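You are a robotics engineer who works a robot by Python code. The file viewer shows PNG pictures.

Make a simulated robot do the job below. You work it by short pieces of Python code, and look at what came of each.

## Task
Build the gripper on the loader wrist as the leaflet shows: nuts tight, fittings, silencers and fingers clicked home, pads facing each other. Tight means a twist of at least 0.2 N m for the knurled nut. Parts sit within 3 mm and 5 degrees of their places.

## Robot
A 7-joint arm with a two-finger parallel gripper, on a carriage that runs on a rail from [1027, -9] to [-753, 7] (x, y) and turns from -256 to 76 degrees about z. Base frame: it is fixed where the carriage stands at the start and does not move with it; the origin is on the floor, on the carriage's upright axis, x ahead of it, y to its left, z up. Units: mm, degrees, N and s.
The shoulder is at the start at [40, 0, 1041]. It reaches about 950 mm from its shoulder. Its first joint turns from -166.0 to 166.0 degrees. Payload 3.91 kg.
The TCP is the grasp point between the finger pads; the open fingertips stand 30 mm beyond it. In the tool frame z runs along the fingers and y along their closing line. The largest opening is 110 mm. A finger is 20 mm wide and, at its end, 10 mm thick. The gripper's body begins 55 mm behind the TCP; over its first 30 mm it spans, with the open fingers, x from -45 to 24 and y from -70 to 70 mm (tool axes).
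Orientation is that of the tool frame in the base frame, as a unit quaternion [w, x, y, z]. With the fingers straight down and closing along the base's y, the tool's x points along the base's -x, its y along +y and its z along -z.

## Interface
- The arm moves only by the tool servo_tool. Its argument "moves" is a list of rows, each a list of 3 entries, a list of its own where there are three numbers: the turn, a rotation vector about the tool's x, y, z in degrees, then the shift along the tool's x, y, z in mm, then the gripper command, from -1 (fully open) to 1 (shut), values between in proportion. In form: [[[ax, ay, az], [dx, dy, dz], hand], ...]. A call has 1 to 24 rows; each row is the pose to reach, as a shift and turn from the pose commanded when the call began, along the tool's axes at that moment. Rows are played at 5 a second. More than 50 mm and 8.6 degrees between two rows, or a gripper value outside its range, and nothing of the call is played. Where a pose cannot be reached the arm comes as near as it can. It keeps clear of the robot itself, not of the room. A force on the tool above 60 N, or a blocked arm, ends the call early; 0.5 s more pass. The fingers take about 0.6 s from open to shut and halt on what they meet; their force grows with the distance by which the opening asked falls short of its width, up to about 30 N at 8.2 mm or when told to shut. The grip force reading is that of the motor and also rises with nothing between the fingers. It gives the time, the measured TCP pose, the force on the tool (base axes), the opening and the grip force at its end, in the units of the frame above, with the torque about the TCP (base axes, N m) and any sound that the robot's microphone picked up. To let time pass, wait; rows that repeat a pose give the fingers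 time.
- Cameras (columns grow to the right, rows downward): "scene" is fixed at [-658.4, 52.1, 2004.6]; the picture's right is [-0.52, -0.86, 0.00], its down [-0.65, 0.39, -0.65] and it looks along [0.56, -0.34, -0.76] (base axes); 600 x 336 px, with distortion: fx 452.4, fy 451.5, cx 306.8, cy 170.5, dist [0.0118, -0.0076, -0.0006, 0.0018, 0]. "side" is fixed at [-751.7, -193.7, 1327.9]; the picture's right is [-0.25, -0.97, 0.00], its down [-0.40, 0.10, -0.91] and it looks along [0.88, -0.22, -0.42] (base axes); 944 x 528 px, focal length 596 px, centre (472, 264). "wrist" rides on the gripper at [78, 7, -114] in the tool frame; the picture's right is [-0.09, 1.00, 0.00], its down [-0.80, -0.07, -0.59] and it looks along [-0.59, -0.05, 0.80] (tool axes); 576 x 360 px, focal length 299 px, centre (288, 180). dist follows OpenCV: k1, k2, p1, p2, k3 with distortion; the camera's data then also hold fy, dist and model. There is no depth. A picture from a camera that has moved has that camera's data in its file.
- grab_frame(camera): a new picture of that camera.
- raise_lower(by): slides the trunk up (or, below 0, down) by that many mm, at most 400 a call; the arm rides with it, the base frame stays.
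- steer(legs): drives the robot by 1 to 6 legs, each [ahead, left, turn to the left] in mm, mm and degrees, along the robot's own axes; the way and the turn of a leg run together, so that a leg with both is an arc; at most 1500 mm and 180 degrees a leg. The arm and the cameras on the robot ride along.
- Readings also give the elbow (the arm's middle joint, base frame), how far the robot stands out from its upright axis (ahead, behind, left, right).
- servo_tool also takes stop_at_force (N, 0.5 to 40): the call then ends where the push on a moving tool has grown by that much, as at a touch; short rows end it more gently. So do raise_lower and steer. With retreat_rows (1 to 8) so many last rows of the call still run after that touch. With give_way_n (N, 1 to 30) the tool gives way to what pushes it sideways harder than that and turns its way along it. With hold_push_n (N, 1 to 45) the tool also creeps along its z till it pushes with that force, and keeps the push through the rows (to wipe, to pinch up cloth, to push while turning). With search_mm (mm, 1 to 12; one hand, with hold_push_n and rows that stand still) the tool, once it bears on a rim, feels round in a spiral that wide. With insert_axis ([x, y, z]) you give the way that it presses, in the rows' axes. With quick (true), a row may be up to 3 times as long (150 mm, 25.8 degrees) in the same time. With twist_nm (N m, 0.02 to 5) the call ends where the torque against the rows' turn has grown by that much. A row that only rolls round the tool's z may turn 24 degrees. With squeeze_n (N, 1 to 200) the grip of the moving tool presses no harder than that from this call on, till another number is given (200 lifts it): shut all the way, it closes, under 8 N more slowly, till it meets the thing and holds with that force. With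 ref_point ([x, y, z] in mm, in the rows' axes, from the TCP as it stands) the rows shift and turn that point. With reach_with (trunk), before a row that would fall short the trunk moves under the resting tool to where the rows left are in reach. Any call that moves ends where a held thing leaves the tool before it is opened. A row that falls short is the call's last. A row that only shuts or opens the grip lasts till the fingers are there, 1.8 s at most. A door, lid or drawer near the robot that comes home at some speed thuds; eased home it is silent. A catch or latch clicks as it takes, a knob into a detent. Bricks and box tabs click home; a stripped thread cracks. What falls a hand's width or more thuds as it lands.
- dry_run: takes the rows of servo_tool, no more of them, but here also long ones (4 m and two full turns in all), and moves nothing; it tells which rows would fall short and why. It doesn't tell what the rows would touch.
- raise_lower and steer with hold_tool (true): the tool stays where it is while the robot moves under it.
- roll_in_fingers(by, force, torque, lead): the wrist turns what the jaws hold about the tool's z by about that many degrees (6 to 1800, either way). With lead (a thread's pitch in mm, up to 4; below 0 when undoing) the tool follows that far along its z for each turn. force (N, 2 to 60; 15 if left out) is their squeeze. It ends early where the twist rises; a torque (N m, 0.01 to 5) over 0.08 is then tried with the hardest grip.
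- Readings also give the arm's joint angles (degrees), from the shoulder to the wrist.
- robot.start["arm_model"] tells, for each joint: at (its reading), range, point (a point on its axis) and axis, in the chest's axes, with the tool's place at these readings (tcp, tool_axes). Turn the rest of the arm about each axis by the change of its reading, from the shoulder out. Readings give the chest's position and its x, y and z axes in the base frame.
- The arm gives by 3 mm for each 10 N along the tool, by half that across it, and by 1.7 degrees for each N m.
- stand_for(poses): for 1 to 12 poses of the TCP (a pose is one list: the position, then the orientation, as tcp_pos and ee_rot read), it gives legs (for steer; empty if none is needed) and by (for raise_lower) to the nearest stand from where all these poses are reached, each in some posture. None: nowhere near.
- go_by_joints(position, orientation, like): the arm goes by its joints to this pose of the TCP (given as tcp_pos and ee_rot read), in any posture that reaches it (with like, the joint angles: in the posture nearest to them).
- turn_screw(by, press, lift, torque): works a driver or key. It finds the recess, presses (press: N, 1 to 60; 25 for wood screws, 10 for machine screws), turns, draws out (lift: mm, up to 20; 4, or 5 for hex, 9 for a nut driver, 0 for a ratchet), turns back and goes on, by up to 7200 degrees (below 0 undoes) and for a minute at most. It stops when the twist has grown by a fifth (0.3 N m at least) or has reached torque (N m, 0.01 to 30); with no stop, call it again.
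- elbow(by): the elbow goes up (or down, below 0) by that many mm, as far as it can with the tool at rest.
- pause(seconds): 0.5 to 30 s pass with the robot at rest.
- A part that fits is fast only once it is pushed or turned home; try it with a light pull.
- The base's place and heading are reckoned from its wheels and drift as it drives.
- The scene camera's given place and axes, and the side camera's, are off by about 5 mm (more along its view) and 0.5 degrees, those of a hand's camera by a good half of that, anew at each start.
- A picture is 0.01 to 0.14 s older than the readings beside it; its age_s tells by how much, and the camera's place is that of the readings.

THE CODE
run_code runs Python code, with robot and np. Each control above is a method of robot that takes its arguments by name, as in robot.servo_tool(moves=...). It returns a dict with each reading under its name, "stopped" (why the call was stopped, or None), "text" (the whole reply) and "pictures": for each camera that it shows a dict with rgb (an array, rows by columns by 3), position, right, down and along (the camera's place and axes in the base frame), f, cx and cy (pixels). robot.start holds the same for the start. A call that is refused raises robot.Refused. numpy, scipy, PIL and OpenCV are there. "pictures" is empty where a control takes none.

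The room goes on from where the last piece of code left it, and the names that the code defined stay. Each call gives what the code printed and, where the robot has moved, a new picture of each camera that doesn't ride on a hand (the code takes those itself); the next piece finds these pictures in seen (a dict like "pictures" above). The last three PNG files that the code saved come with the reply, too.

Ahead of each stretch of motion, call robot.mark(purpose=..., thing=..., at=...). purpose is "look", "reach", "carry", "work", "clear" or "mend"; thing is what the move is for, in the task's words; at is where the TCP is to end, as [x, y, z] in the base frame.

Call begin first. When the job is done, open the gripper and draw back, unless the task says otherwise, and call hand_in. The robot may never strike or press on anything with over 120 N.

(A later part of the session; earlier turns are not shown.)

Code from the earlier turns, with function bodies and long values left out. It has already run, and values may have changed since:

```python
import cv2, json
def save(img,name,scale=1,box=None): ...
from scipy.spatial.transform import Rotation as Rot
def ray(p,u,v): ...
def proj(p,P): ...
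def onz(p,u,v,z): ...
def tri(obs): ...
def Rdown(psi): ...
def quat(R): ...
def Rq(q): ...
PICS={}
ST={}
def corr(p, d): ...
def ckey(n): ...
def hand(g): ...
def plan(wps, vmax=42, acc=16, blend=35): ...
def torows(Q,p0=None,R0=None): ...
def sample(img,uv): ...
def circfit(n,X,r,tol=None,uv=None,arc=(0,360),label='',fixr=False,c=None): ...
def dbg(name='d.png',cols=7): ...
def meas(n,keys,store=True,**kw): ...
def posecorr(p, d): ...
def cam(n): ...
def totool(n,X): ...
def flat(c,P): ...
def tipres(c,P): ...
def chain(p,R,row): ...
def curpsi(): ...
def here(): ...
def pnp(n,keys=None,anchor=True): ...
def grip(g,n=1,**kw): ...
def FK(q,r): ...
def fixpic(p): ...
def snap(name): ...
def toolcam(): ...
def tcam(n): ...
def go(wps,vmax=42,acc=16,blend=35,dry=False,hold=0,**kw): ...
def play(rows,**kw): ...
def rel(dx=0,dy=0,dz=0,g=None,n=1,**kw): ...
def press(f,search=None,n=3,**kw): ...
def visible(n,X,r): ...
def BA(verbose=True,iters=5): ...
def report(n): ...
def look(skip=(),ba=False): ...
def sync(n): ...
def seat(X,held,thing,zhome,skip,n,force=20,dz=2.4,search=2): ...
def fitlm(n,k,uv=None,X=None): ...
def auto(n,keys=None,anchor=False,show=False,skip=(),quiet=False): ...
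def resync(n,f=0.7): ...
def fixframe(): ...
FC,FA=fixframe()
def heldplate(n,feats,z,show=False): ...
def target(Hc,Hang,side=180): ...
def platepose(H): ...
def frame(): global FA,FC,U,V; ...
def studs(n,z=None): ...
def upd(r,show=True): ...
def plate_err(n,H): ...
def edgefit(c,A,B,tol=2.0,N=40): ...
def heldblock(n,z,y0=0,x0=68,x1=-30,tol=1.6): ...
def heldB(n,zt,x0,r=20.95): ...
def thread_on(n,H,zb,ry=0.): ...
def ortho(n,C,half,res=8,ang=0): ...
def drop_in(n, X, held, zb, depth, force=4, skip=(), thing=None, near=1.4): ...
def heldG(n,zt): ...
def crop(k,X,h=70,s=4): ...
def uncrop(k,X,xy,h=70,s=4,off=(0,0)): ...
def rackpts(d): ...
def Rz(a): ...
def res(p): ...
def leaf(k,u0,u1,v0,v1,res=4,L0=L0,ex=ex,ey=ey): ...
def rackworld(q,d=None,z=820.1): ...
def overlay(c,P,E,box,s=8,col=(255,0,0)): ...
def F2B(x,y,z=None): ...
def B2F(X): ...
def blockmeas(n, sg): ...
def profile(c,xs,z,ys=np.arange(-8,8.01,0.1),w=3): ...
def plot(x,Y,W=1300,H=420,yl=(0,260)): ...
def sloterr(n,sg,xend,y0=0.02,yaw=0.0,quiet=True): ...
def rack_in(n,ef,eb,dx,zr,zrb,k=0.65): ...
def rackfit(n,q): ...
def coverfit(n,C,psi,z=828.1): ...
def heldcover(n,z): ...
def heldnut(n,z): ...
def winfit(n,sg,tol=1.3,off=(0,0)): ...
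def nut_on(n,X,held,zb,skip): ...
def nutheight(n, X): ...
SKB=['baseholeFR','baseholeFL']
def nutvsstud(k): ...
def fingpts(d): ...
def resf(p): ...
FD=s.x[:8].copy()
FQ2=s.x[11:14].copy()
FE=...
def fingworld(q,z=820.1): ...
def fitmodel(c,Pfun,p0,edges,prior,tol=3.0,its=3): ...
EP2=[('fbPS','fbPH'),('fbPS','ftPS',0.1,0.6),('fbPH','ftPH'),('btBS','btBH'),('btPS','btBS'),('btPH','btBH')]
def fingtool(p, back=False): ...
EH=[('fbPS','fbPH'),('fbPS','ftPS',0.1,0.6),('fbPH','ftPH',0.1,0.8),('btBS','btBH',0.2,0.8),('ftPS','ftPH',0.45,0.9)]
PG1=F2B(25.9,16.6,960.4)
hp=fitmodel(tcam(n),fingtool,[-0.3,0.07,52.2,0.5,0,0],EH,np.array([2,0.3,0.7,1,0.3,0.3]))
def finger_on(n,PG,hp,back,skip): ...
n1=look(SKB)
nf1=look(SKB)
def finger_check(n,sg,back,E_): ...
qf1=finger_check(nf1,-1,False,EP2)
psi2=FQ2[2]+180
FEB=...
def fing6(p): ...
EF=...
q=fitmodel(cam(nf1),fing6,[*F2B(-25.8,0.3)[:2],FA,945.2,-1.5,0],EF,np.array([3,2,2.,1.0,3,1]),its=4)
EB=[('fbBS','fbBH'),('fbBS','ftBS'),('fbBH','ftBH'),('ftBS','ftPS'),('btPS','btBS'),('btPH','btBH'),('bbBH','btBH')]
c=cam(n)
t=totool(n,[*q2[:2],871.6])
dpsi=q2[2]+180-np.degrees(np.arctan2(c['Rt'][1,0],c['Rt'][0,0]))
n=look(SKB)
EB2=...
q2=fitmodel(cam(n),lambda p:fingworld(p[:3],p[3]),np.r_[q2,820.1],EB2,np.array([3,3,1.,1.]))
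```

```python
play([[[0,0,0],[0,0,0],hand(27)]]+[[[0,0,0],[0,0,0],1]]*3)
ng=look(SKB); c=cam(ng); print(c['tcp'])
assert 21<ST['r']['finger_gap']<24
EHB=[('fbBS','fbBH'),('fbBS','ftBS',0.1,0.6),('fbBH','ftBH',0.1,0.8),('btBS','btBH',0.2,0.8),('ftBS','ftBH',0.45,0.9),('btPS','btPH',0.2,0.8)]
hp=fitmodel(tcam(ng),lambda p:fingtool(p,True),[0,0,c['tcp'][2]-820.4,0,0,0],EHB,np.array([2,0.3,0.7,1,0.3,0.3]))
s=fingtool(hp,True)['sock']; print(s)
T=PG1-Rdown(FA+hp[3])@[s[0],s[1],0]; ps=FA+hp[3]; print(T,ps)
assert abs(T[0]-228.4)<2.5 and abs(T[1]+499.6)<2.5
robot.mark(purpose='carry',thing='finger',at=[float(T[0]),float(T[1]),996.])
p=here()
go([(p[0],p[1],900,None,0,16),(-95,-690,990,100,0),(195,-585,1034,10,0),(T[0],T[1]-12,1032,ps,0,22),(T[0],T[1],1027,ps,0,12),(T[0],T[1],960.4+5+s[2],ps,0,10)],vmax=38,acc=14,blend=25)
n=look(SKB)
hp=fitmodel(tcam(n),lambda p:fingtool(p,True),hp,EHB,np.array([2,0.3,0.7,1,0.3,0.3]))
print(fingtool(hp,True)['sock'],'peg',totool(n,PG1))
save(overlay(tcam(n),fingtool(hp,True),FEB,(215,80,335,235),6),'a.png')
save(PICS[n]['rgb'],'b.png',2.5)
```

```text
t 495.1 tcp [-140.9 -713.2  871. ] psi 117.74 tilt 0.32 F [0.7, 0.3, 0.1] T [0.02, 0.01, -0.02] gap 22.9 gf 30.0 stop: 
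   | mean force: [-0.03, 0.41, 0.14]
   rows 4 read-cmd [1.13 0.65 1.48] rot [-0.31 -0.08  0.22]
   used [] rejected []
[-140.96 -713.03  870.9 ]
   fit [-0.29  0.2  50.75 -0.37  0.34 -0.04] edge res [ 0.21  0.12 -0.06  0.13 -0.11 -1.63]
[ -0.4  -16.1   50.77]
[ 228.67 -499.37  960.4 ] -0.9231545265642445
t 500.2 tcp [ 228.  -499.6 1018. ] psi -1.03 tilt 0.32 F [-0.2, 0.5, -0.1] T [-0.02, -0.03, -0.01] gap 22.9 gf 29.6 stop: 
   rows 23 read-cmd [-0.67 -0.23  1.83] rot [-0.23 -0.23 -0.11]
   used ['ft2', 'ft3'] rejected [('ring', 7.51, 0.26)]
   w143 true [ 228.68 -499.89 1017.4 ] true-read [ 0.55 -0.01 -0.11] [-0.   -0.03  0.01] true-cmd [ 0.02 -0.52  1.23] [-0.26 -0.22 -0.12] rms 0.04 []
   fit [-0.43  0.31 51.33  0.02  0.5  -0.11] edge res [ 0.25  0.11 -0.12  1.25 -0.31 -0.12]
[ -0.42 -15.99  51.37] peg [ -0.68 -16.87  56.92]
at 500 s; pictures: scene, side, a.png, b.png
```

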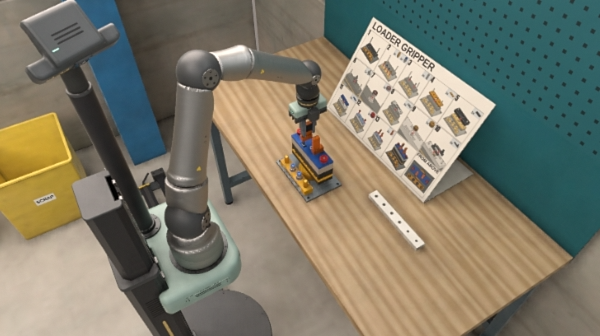

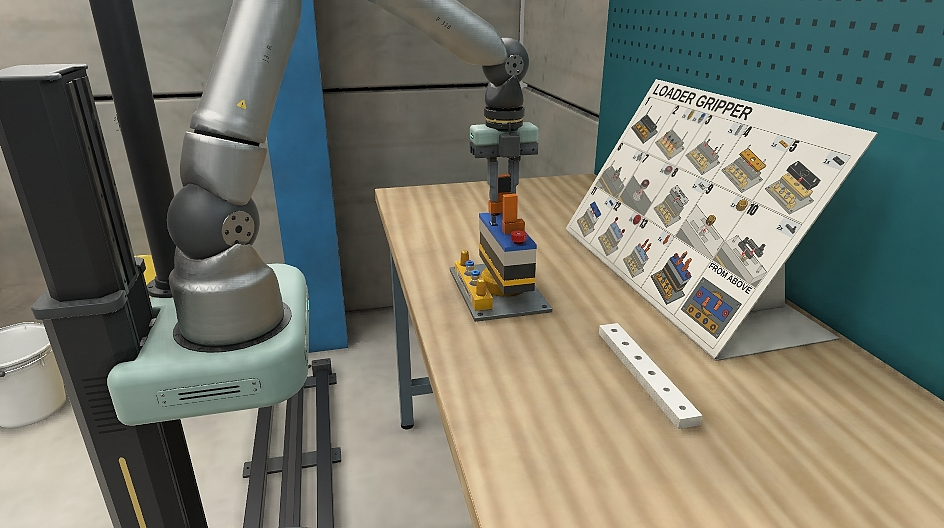

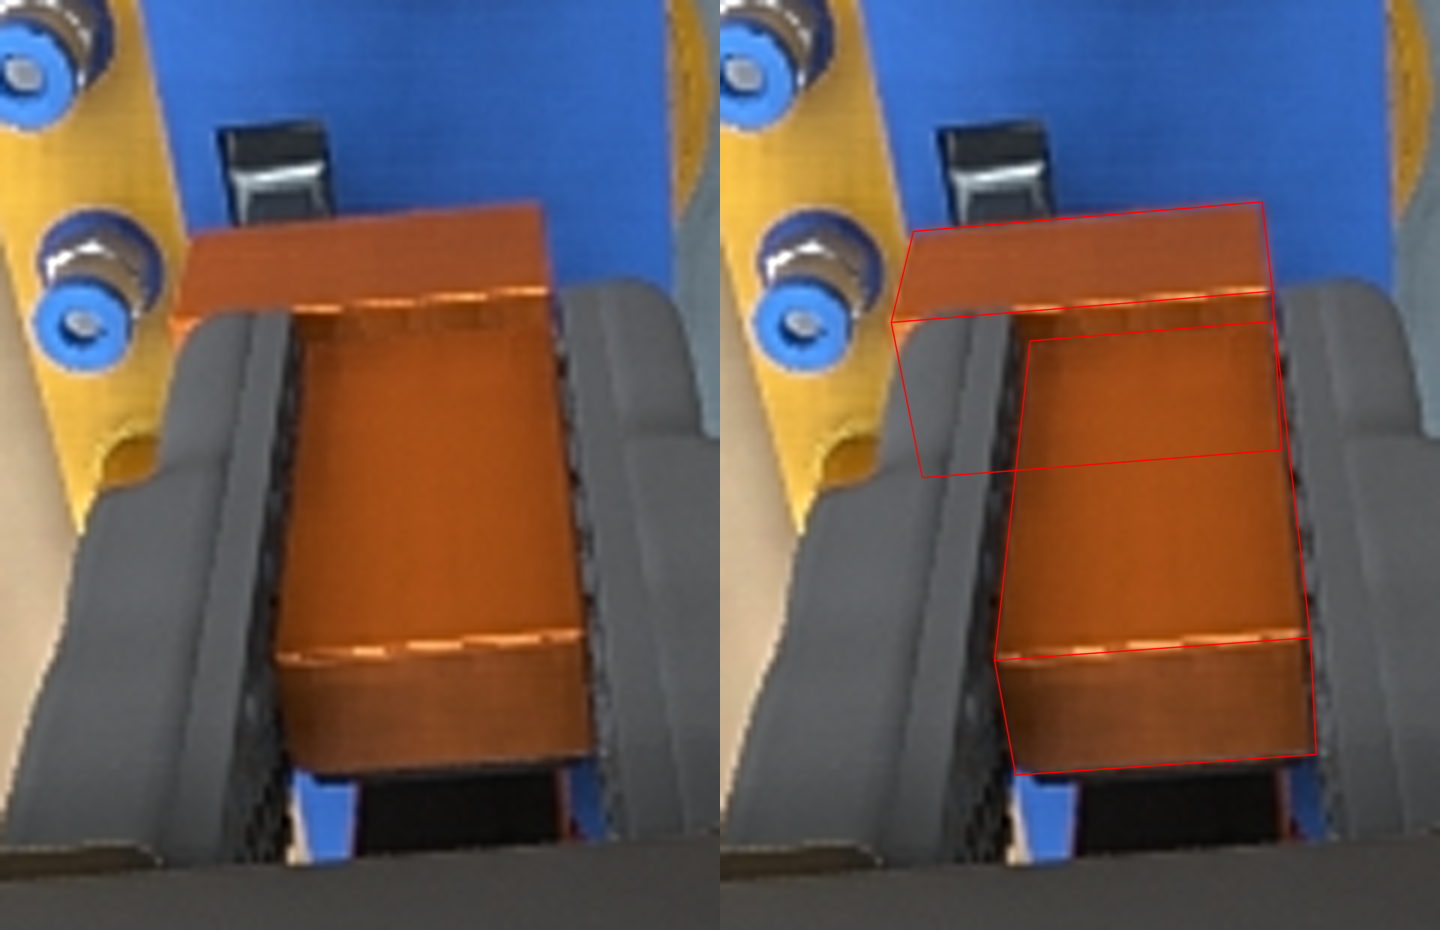

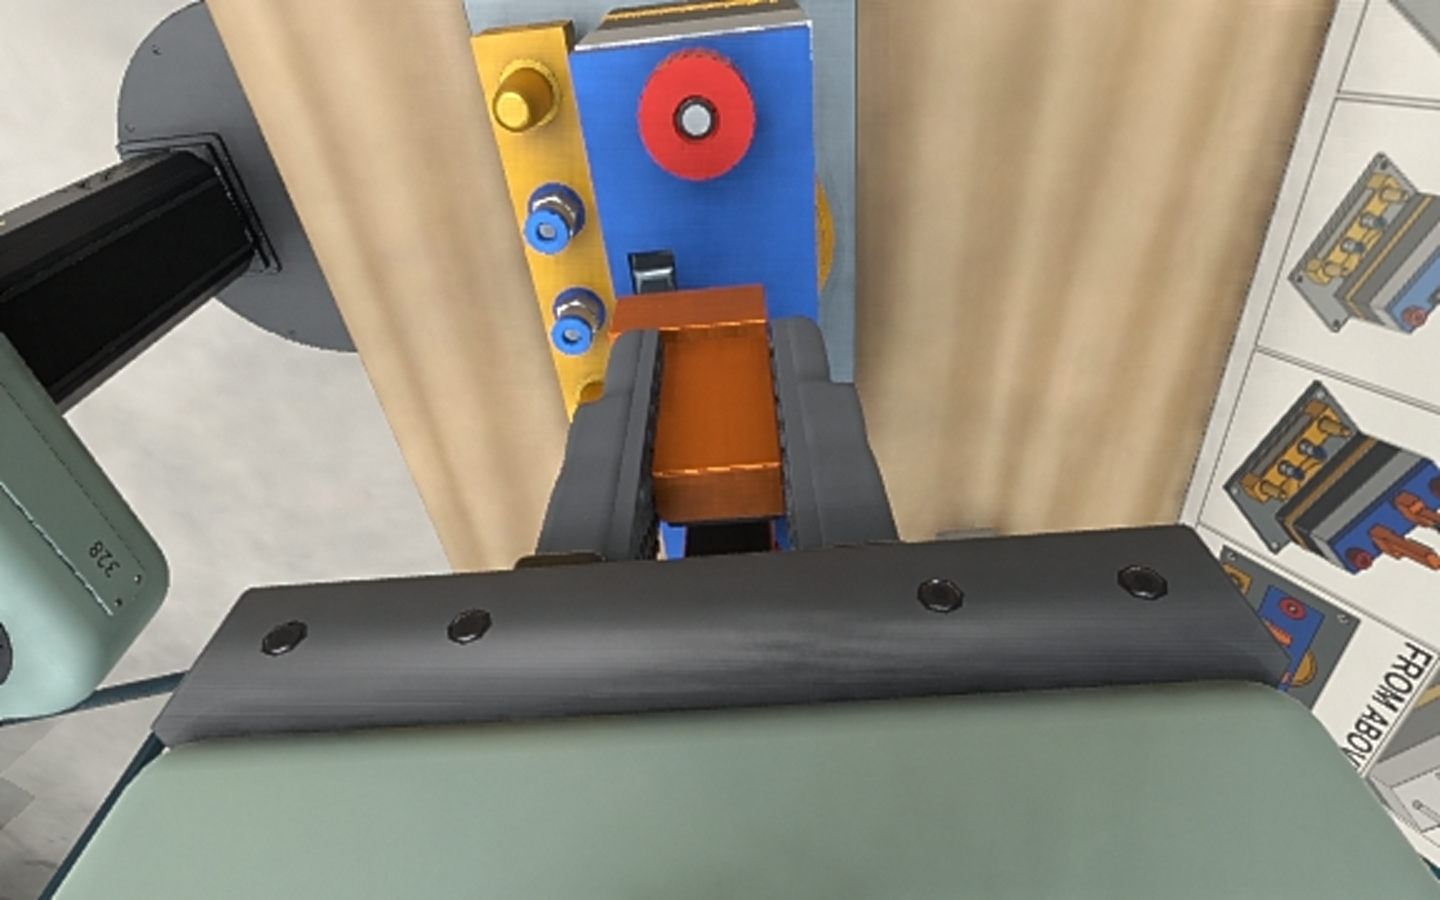

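```python
hp[1]=0.17; hp[2]=51.0; hp[0]=-0.35; hp[3]=-0.15
SKC=SKB+['ring']
r,n,dep=finger_on(n,PG1,hp,True,SKC)
save(PICS[n]['rgb'],'a.png',6,(200,50,350,215))
```

```text
dyaw -0.3402384693834608 d [-0.19 -0.74] gap 5.892010533881248
t 500.8 tcp [ 229.3 -499.6 1014.1] psi -0.57 tilt 0.32 F [-0.4, -0.9, -0.3] T [0.03, -0.04, -0.02] gap 22.9 gf 29.6 stop: 
   rows 2 read-cmd [ 0.77 -0.82  2.23] rot [-0.23 -0.23  0.01]
   used ['ft2', 'ft3'] rejected []
   w144 true [ 229.3  -498.9  1013.98] true-read [-0.17 -0.21  0.04] [-0.01  0.01  0.01] true-cmd [ 0.78 -0.12  2.1 ] [-0.24 -0.2  -0.04] rms 0.01 []
   residual [-0.75  0.27] gap 2.476133510634412
t 504.2 tcp [ 228.9 -498.2  998.7] psi -0.57 tilt 0.36 F [-0.5, 0.2, -1.2] T [-0.03, 0.06, -0.01] gap 22.9 gf 29.3 stop: stopped in row 14: the force on the tool changed by as much as was asked; t
   | heard: snap
   rows 16 read-cmd [0.82 0.74 0.  ] rot [-0.34 -0.11  0.01]
   used ['ft2', 'ft3'] rejected []
   w145 true [ 229.08 -499.06  998.21] true-read [-0.23 -0.46  0.35] [-0.01  0.03  0.02] true-cmd [ 1.   -0.11 -0.49] [-0.35 -0.07  0.04] rms 0.05 []
   off [-0.36  0.11] depth 13.321322477677079
at 504 s; pictures: scene, side, a.png
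```

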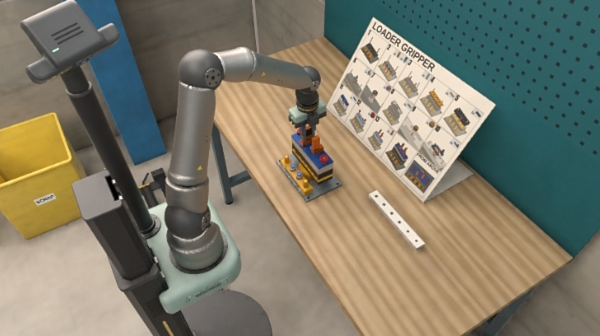

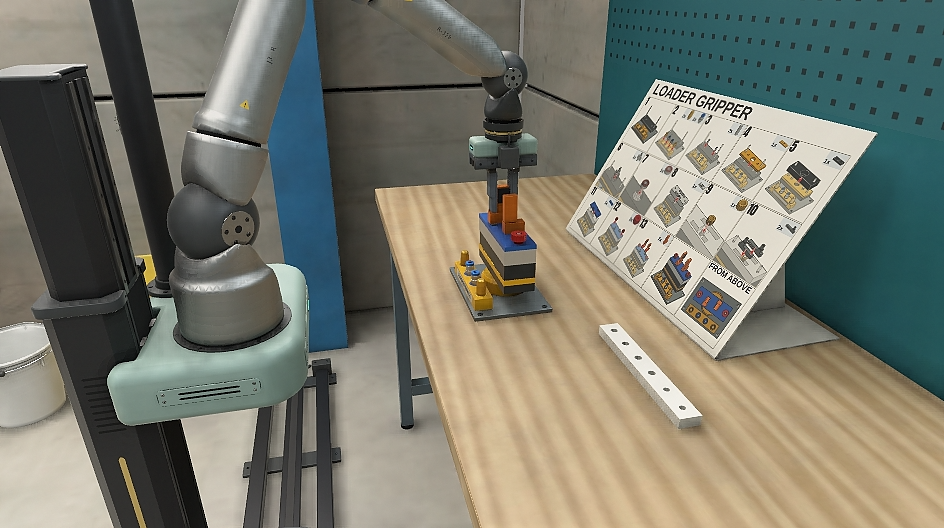

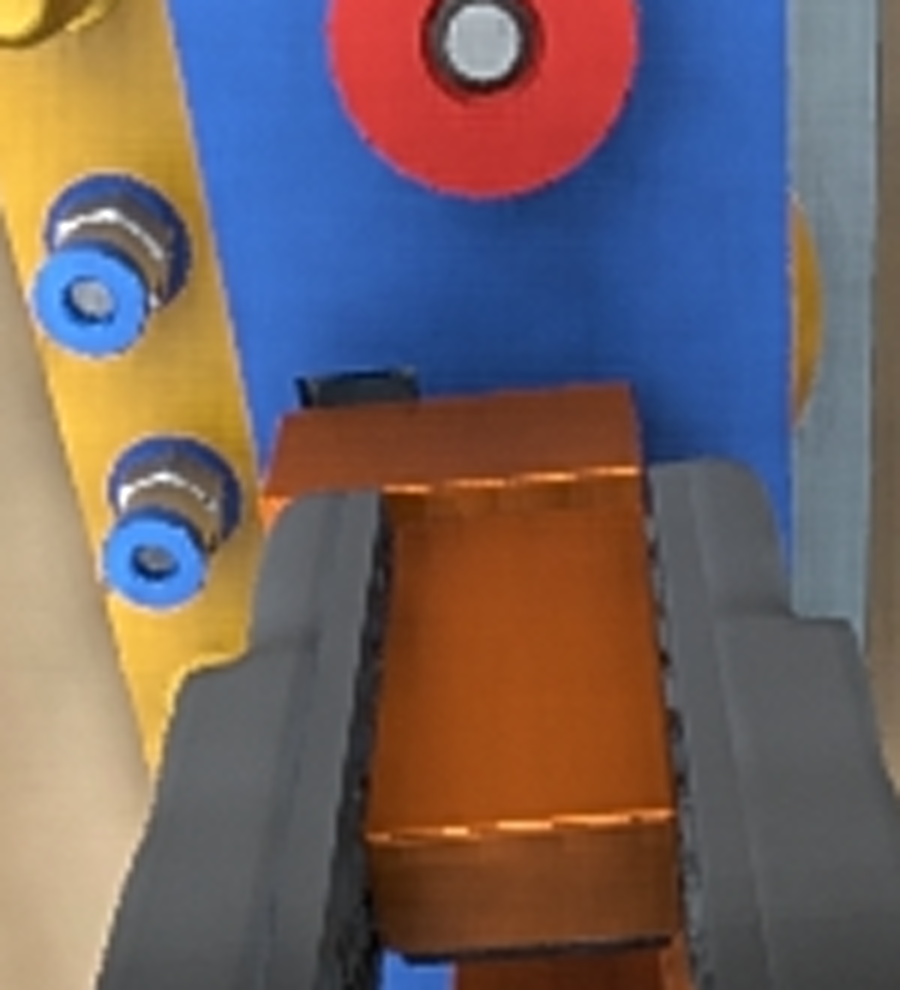

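```python
robot.mark(purpose='work',thing='finger',at=[228.8,-499.2,996.5])
r=press(14,n=4)
n1=look(SKC); print(cam(n1)['tcp']); hp2=fitmodel(tcam(n1),lambda p:fingtool(p,True),hp,EHB[:5],np.array([2,0.3,1.5,1,0.3,0.3]))
r=play([[[0,0,0],[0,0,-z],1] for z in (2.5,4.5,5.5,6.5,7.3,8.0)],stop_at_force=18)
n=look(SKC); print(cam(n)['tcp']); hp2=fitmodel(tcam(n),lambda p:fingtool(p,True),hp,EHB[:5],np.array([2,0.3,1.5,1,0.3,0.3]))
save(np.hstack([cv2.resize(PICS[k]['rgb'][90:220,230:335],None,fx=5,fy=5,interpolation=cv2.INTER_CUBIC) for k in ('w144',n1,n)]),'a.png')
```

```text
t 505.1 tcp [ 229.3 -498.6  998.2] psi -0.57 tilt 0.16 F [2.2, -0.1, 12.7] T [0.18, 0.26, -0.01] gap 22.9 gf 29.5 stop: 
   | mean force: [1.22, -0.39, 11.18]
   rows 4 read-cmd [ 0.33 -0.01  3.81] rot [-0.11  0.12  0.01]
   used ['ft2', 'ft3'] rejected []
   w146 true [ 229.34 -499.5   997.77] true-read [ 0.07 -0.69 -0.12] [-0.03  0.   -0.  ] true-cmd [ 0.37 -0.91  3.38] [-0.13  0.14  0.  ] rms 0.02 []
[ 229.34 -499.5   997.77]
   fit [-0.91  0.17 52.89 -0.8   0.44 -0.04] edge res [-0.08  0.02 -0.05 -0.06  0.26]
t 506.5 tcp [ 228.6 -498.2  998.7] psi -0.57 tilt 0.49 F [2.9, -0.4, -1.8] T [-0.07, 0.02, -0.01] gap 22.9 gf 30.0 stop: 
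   rows 6 read-cmd [-0.37  0.39 -3.69] rot [-0.35 -0.34  0.01]
   used ['ft2', 'ft3'] rejected []
   w147 true [ 228.79 -499.19  998.5 ] true-read [ 0.01 -0.37  0.21] [-0.01  0.01  0.01] true-cmd [-0.18 -0.6  -3.89] [-0.37 -0.26 -0.05] rms 0.04 []
[ 228.79 -499.19  998.5 ]
   fit [-0.81  0.24 52.52 -0.54  0.33  0.01] edge res [-0.07  0.03  0.02 -0.02  0.38]
at 507 s; pictures: scene, side, a.png
```

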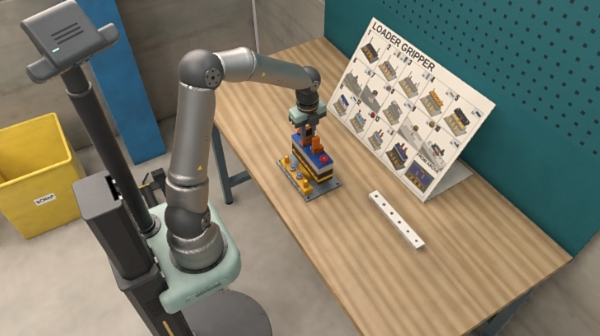

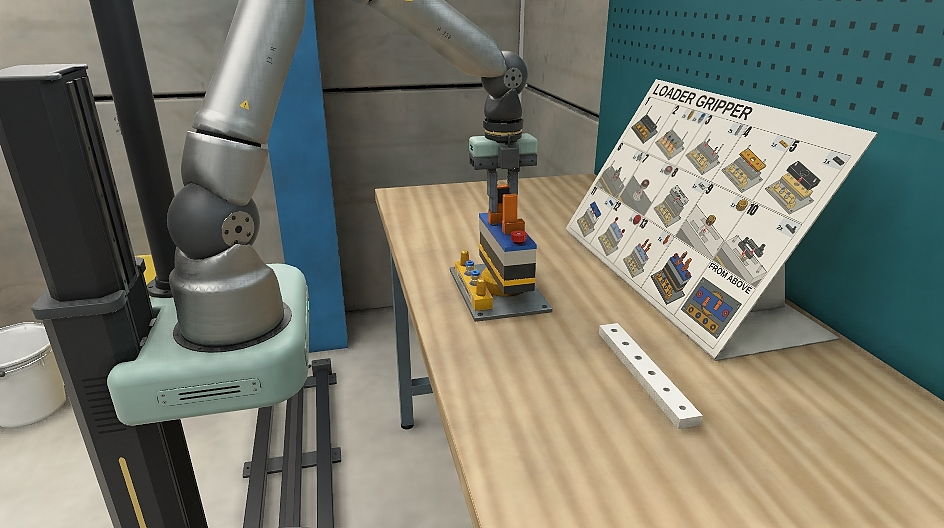

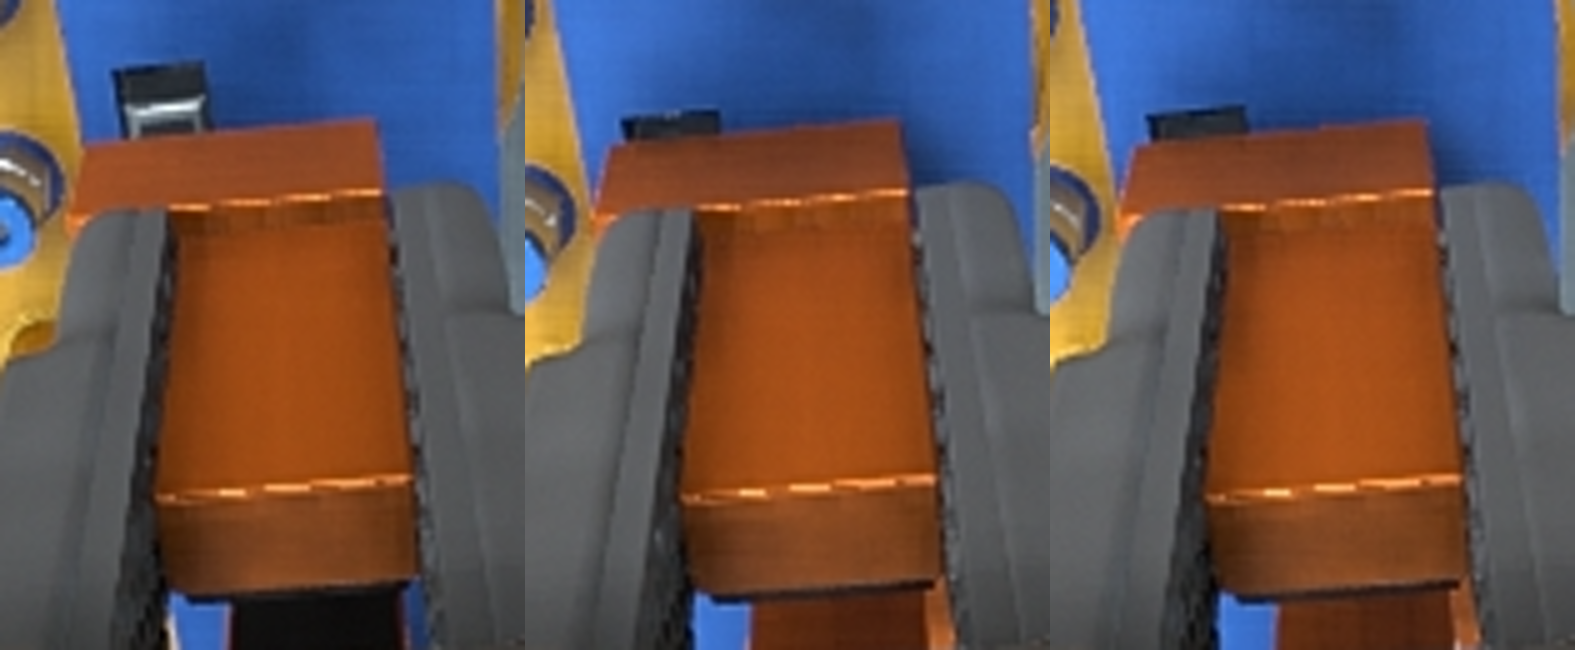

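```python
r=play([[[0,0,0],[0,0,-z],1] for z in (0.7,1.4,2.0)],stop_at_force=4)
n=look(SKC); print(cam(n)['tcp']); hp2=fitmodel(tcam(n),lambda p:fingtool(p,True),hp,EHB[:5],np.array([2,0.3,1.5,1,0.3,0.3]))
```

```text
t 507.7 tcp [ 228.6 -498.3  998.7] psi -0.57 tilt 0.49 F [-0.4, 0.7, -0.4] T [-0.01, 0.01, 0.01] gap 22.9 gf 29.7 stop: stopped in row 3: the force on the tool changed by as much as was asked; th
   rows 3 read-cmd [-0.37  0.29  0.  ] rot [-0.35 -0.34  0.01]
   used ['ft2', 'ft3'] rejected []
   w148 true [ 228.64 -499.14  998.43] true-read [-0.62 -0.5   0.13] [-0.02  0.04 -0.  ] true-cmd [-0.33 -0.55 -0.27] [-0.33 -0.22 -0.03] rms 0.03 []
[ 228.64 -499.14  998.43]
   fit [-0.76  0.17 52.57 -0.57  0.35  0.9 ] edge res [-0.12  0.04 -0.03 -0.06  0.25]
at 508 s; pictures: scene, side
```

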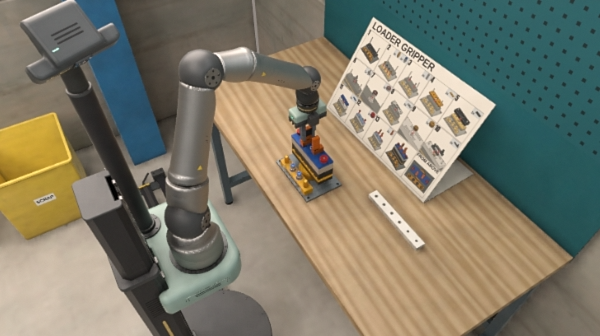

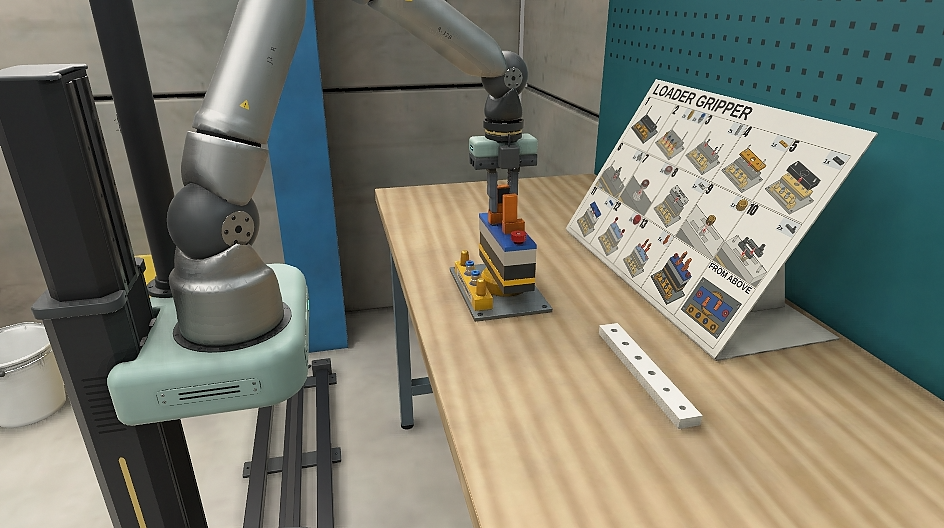

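```python
sync(n)
robot.mark(purpose='clear',thing='finger',at=[250.,-450.,1120.])
play([[[0,0,0],[0,0,0],hand(33)],[[0,0,0],[0,0,-2],hand(38)],[[0,0,0],[0,0,-10],hand(42)]])
nf2=look(SKC); resync(nf2,0.6)
go([(229,-499.5,1075,FA,75),(250,-450,1120,FA,110)],vmax=36,blend=25)
n=look(SKC)
save(PICS[n]['rgb'],'a.png',2.5)
EFB=[('fbBS','fbBH'),('fbBS','ftBS'),('fbBH','ftBH'),('ftBS','ftPS',0.05,0.3),('btPS','btBS'),('btPH','btBH'),('bbBH','btBH'),('ftBS','ftBH'),('btBS','btBH')]
q=fitmodel(cam(nf2),fing6,[*F2B(26,0)[:2],FA+180,945.2,1.2,0],EFB,np.array([3,2,2.,1.0,3,1]),its=4)
print(B2F(np.r_[q[:2],q[3]]))
save(overlay(cam(nf2),fing6(q),FEB,(215,70,335,225),6),'b.png')
```

```text
t 509.0 tcp [ 228.9 -498.6 1009.7] psi -0.57 tilt 0.32 F [0.5, -0.6, -0.2] T [0.0, 0.02, -0.02] gap 41.8 gf 0.1 stop: 
   rows 3 read-cmd [0.29 0.48 1.27] rot [ 0.1  -0.01  0.04]
   used ['ft2'] rejected []
   w149 true [ 229.14 -498.53 1009.45] true-read [ 0.27 -0.21 -0.15] [-0.01 -0.01 -0.01] true-cmd [0.54 0.55 1.02] [ 0.12 -0.   -0.02] rms 0.01 []
t 510.7 tcp [ 249.4 -450.2 1119.5] psi -0.57 tilt 0.47 F [0.8, -0.6, 0.2] T [0.03, -0.03, 0.01] gap 110.2 gf 0.1 stop: 
   rows 6 read-cmd [-0.6 -0.2 -0.5] rot [-0.11  0.46 -0.02]
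   used ['ft2', 'ft3'] rejected [('baseholeNL', 4.42, 0.33), ('baseholeNR', 4.54, 0.62), ('wh1', 5.17, 0.18)]
   w150 true [ 248.99 -450.19 1119.89] true-read [0.19 0.23 0.08] [ 0.02 -0.01 -0.03] true-cmd [-1.01 -0.19 -0.11] [-0.15  0.46 -0.06] rms 0.06 []
   fit [ 228.22 -500.49  179.75  945.45    1.41    0.13] edge res [-0.09  0.21 -0.03 -0.71 -0.02  0.03  0.02  0.36 -0.11]
[ 25.75  -0.63 945.45]
at 511 s; pictures: scene, side, a.png, b.png
```

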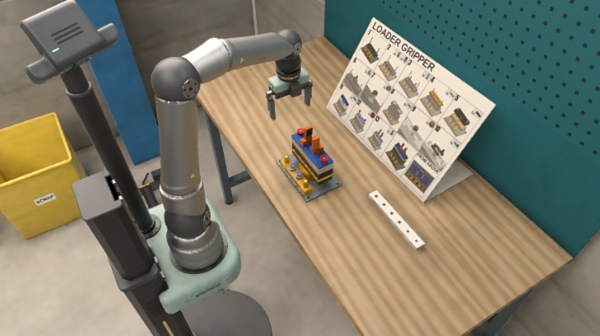

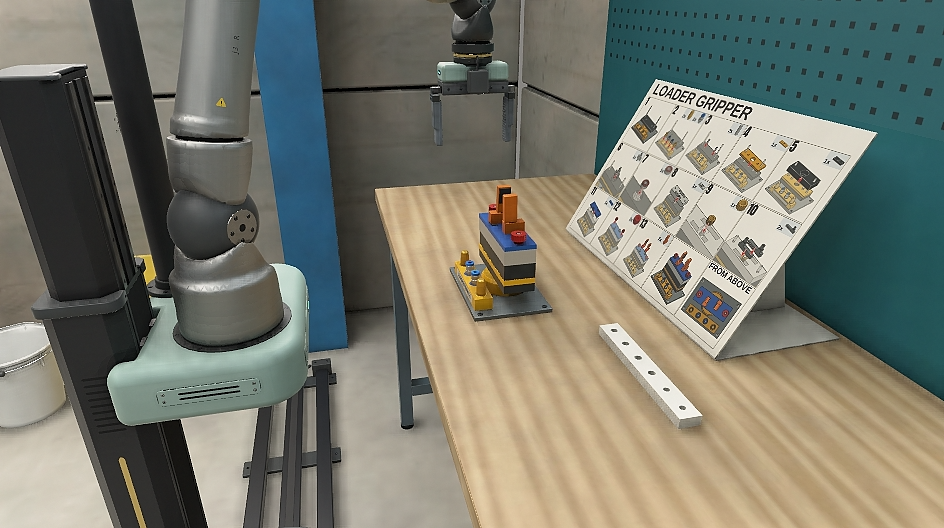

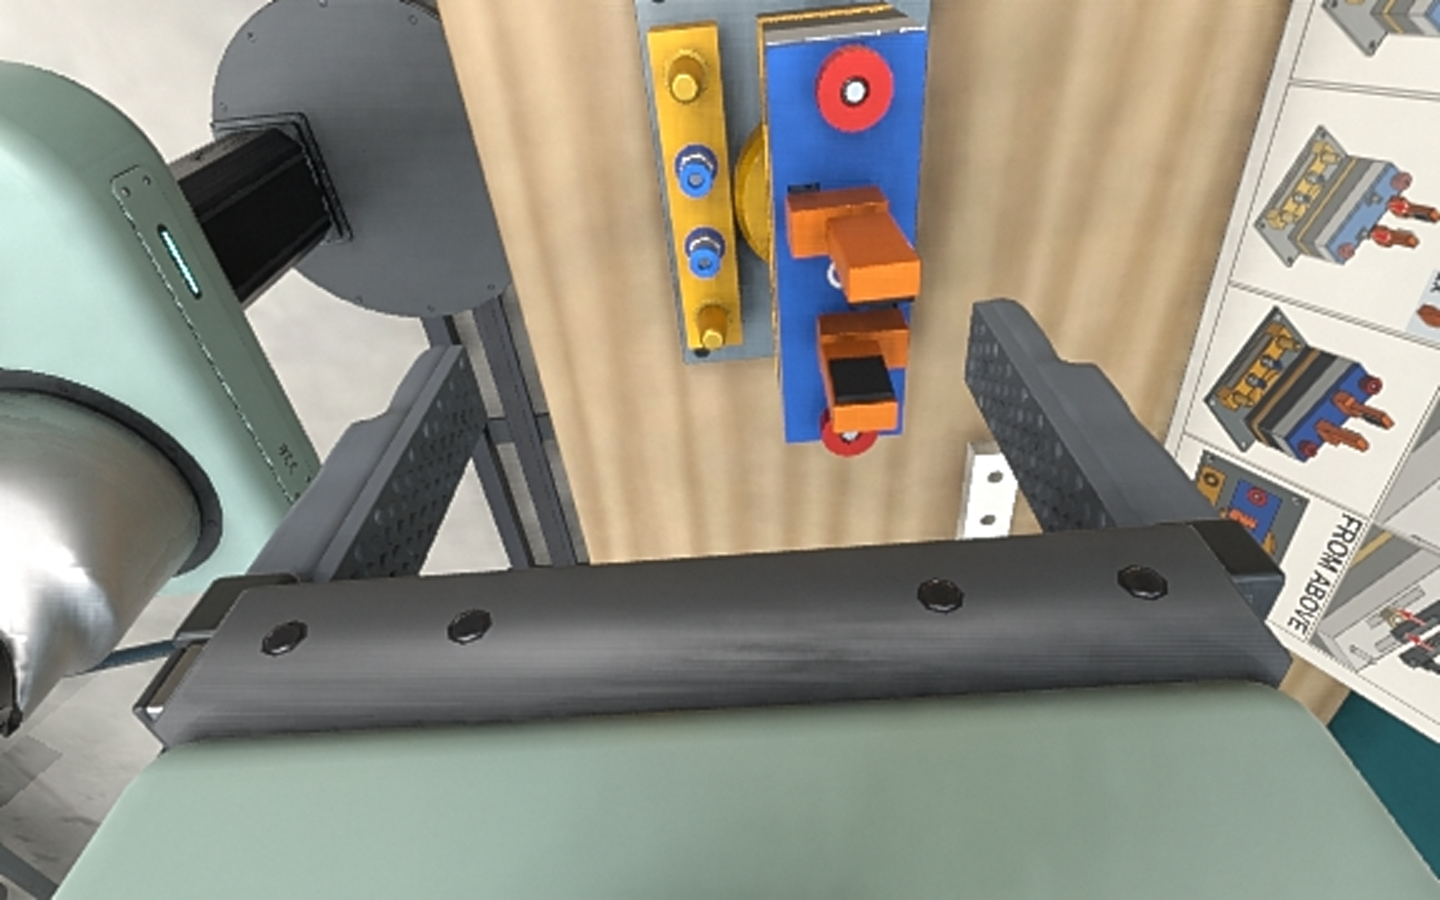

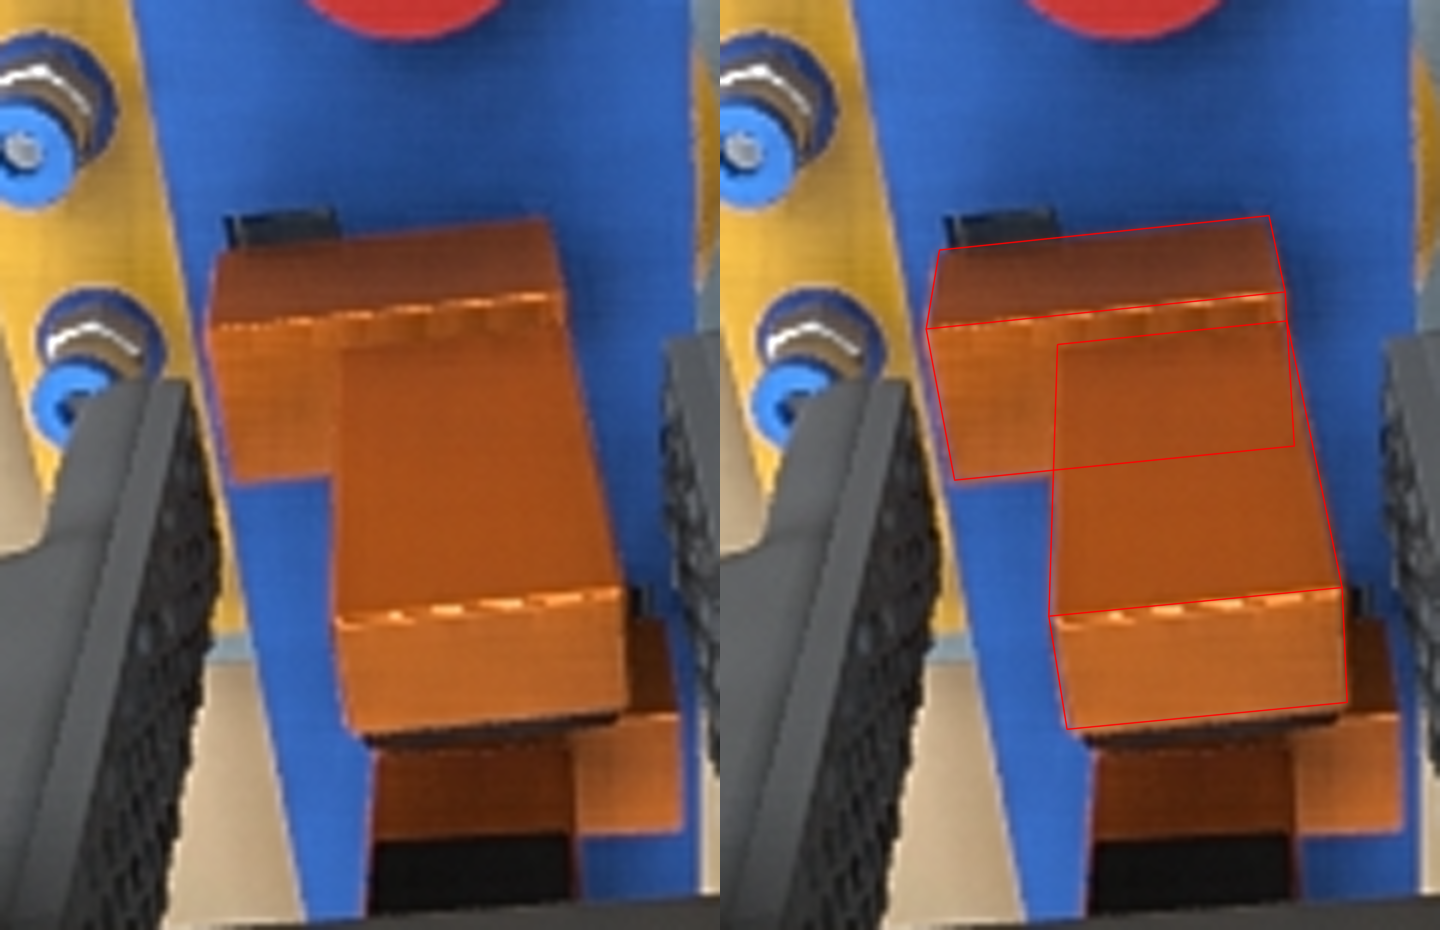

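```python
q1=fitmodel(cam(n),fing6,[*F2B(-26.2,0.5)[:2],FA,945.3,-1.2,0],[('fbPS','fbPH',0.1,0.9),('fbPS','ftPS'),('fbPH','ftPH'),('ftPS','ftBS'),('btBS','btBH'),('btPH','btBH'),('btPS','btBS'),('ftPS','ftPH')],np.array([2,2,2.,0.7,2,1]),tol=2,its=4)
print(B2F(np.r_[q1[:2],q1[3]]))
save(overlay(cam(n),fing6(q1),FE,(300,60,385,195),7),'b.png')
S=seen['side']['rgb']; S0=PICS['S0']['rgb']
save(np.vstack([S0[60:450,360:900],S[60:450,360:900]]),'a.png',1.5)
save(S,'c.png',6,(440,175,565,330))
```

```text
fit [ 175.25 -498.54   -0.65  945.11   -1.06   -0.46] edge res [ 0.09 -0.22  0.15  0.19  0.07  0.14 -0.05 -0.57]
[-27.22   0.81 945.11]
at 511 s; pictures: b.png, a.png, c.png
```

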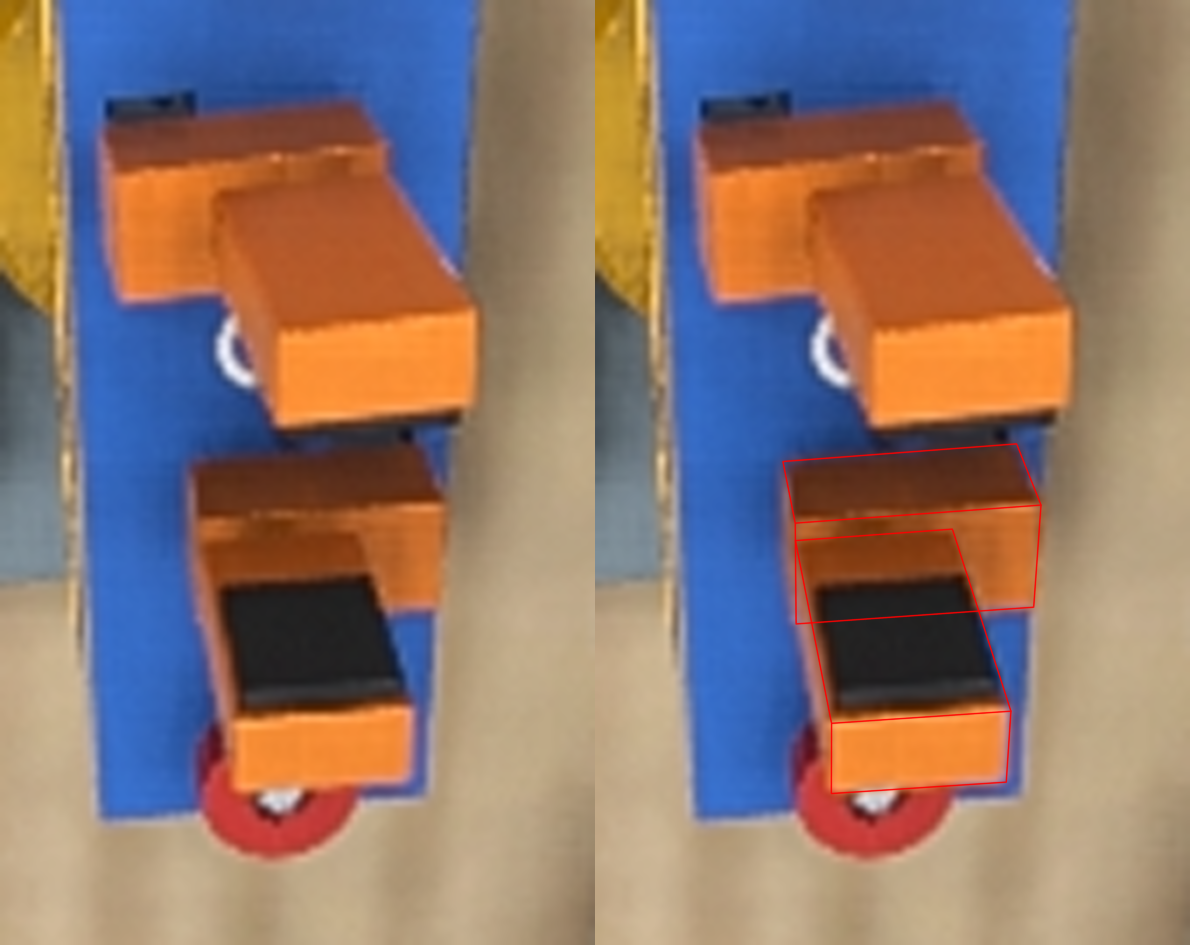

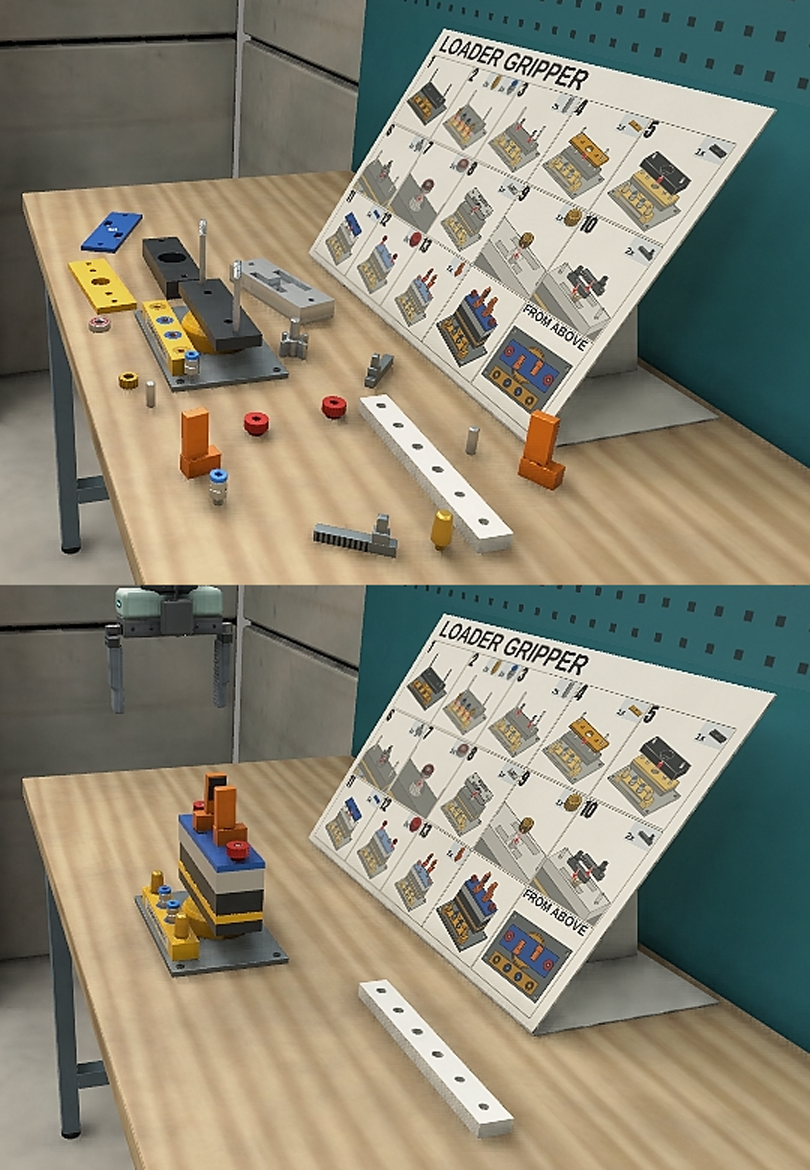

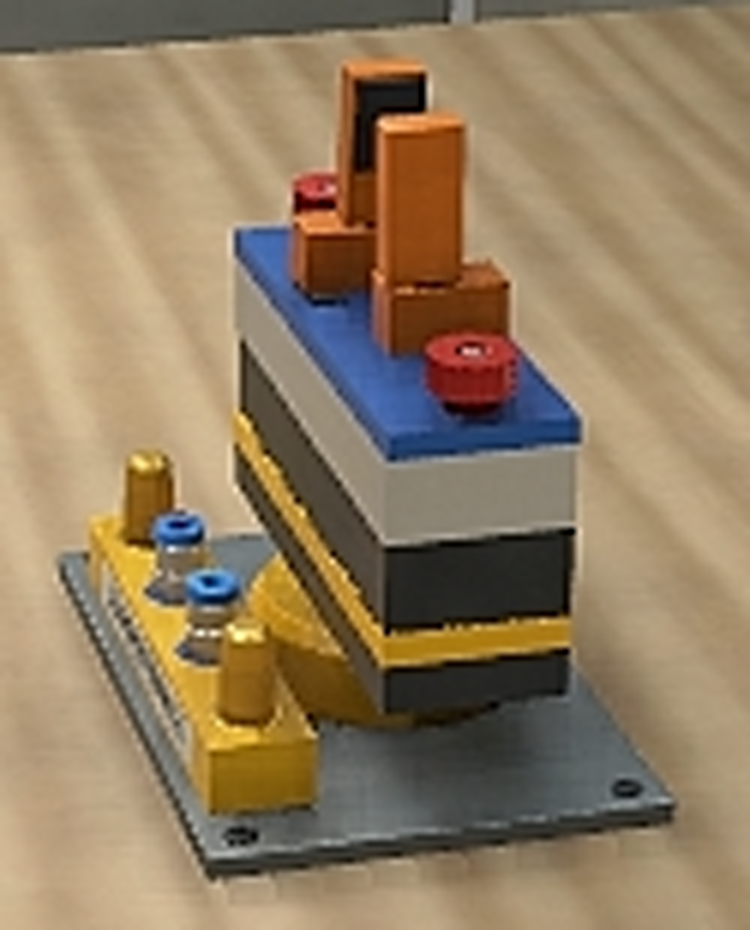

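Request:
hand_in()

```text
Handed in.
```

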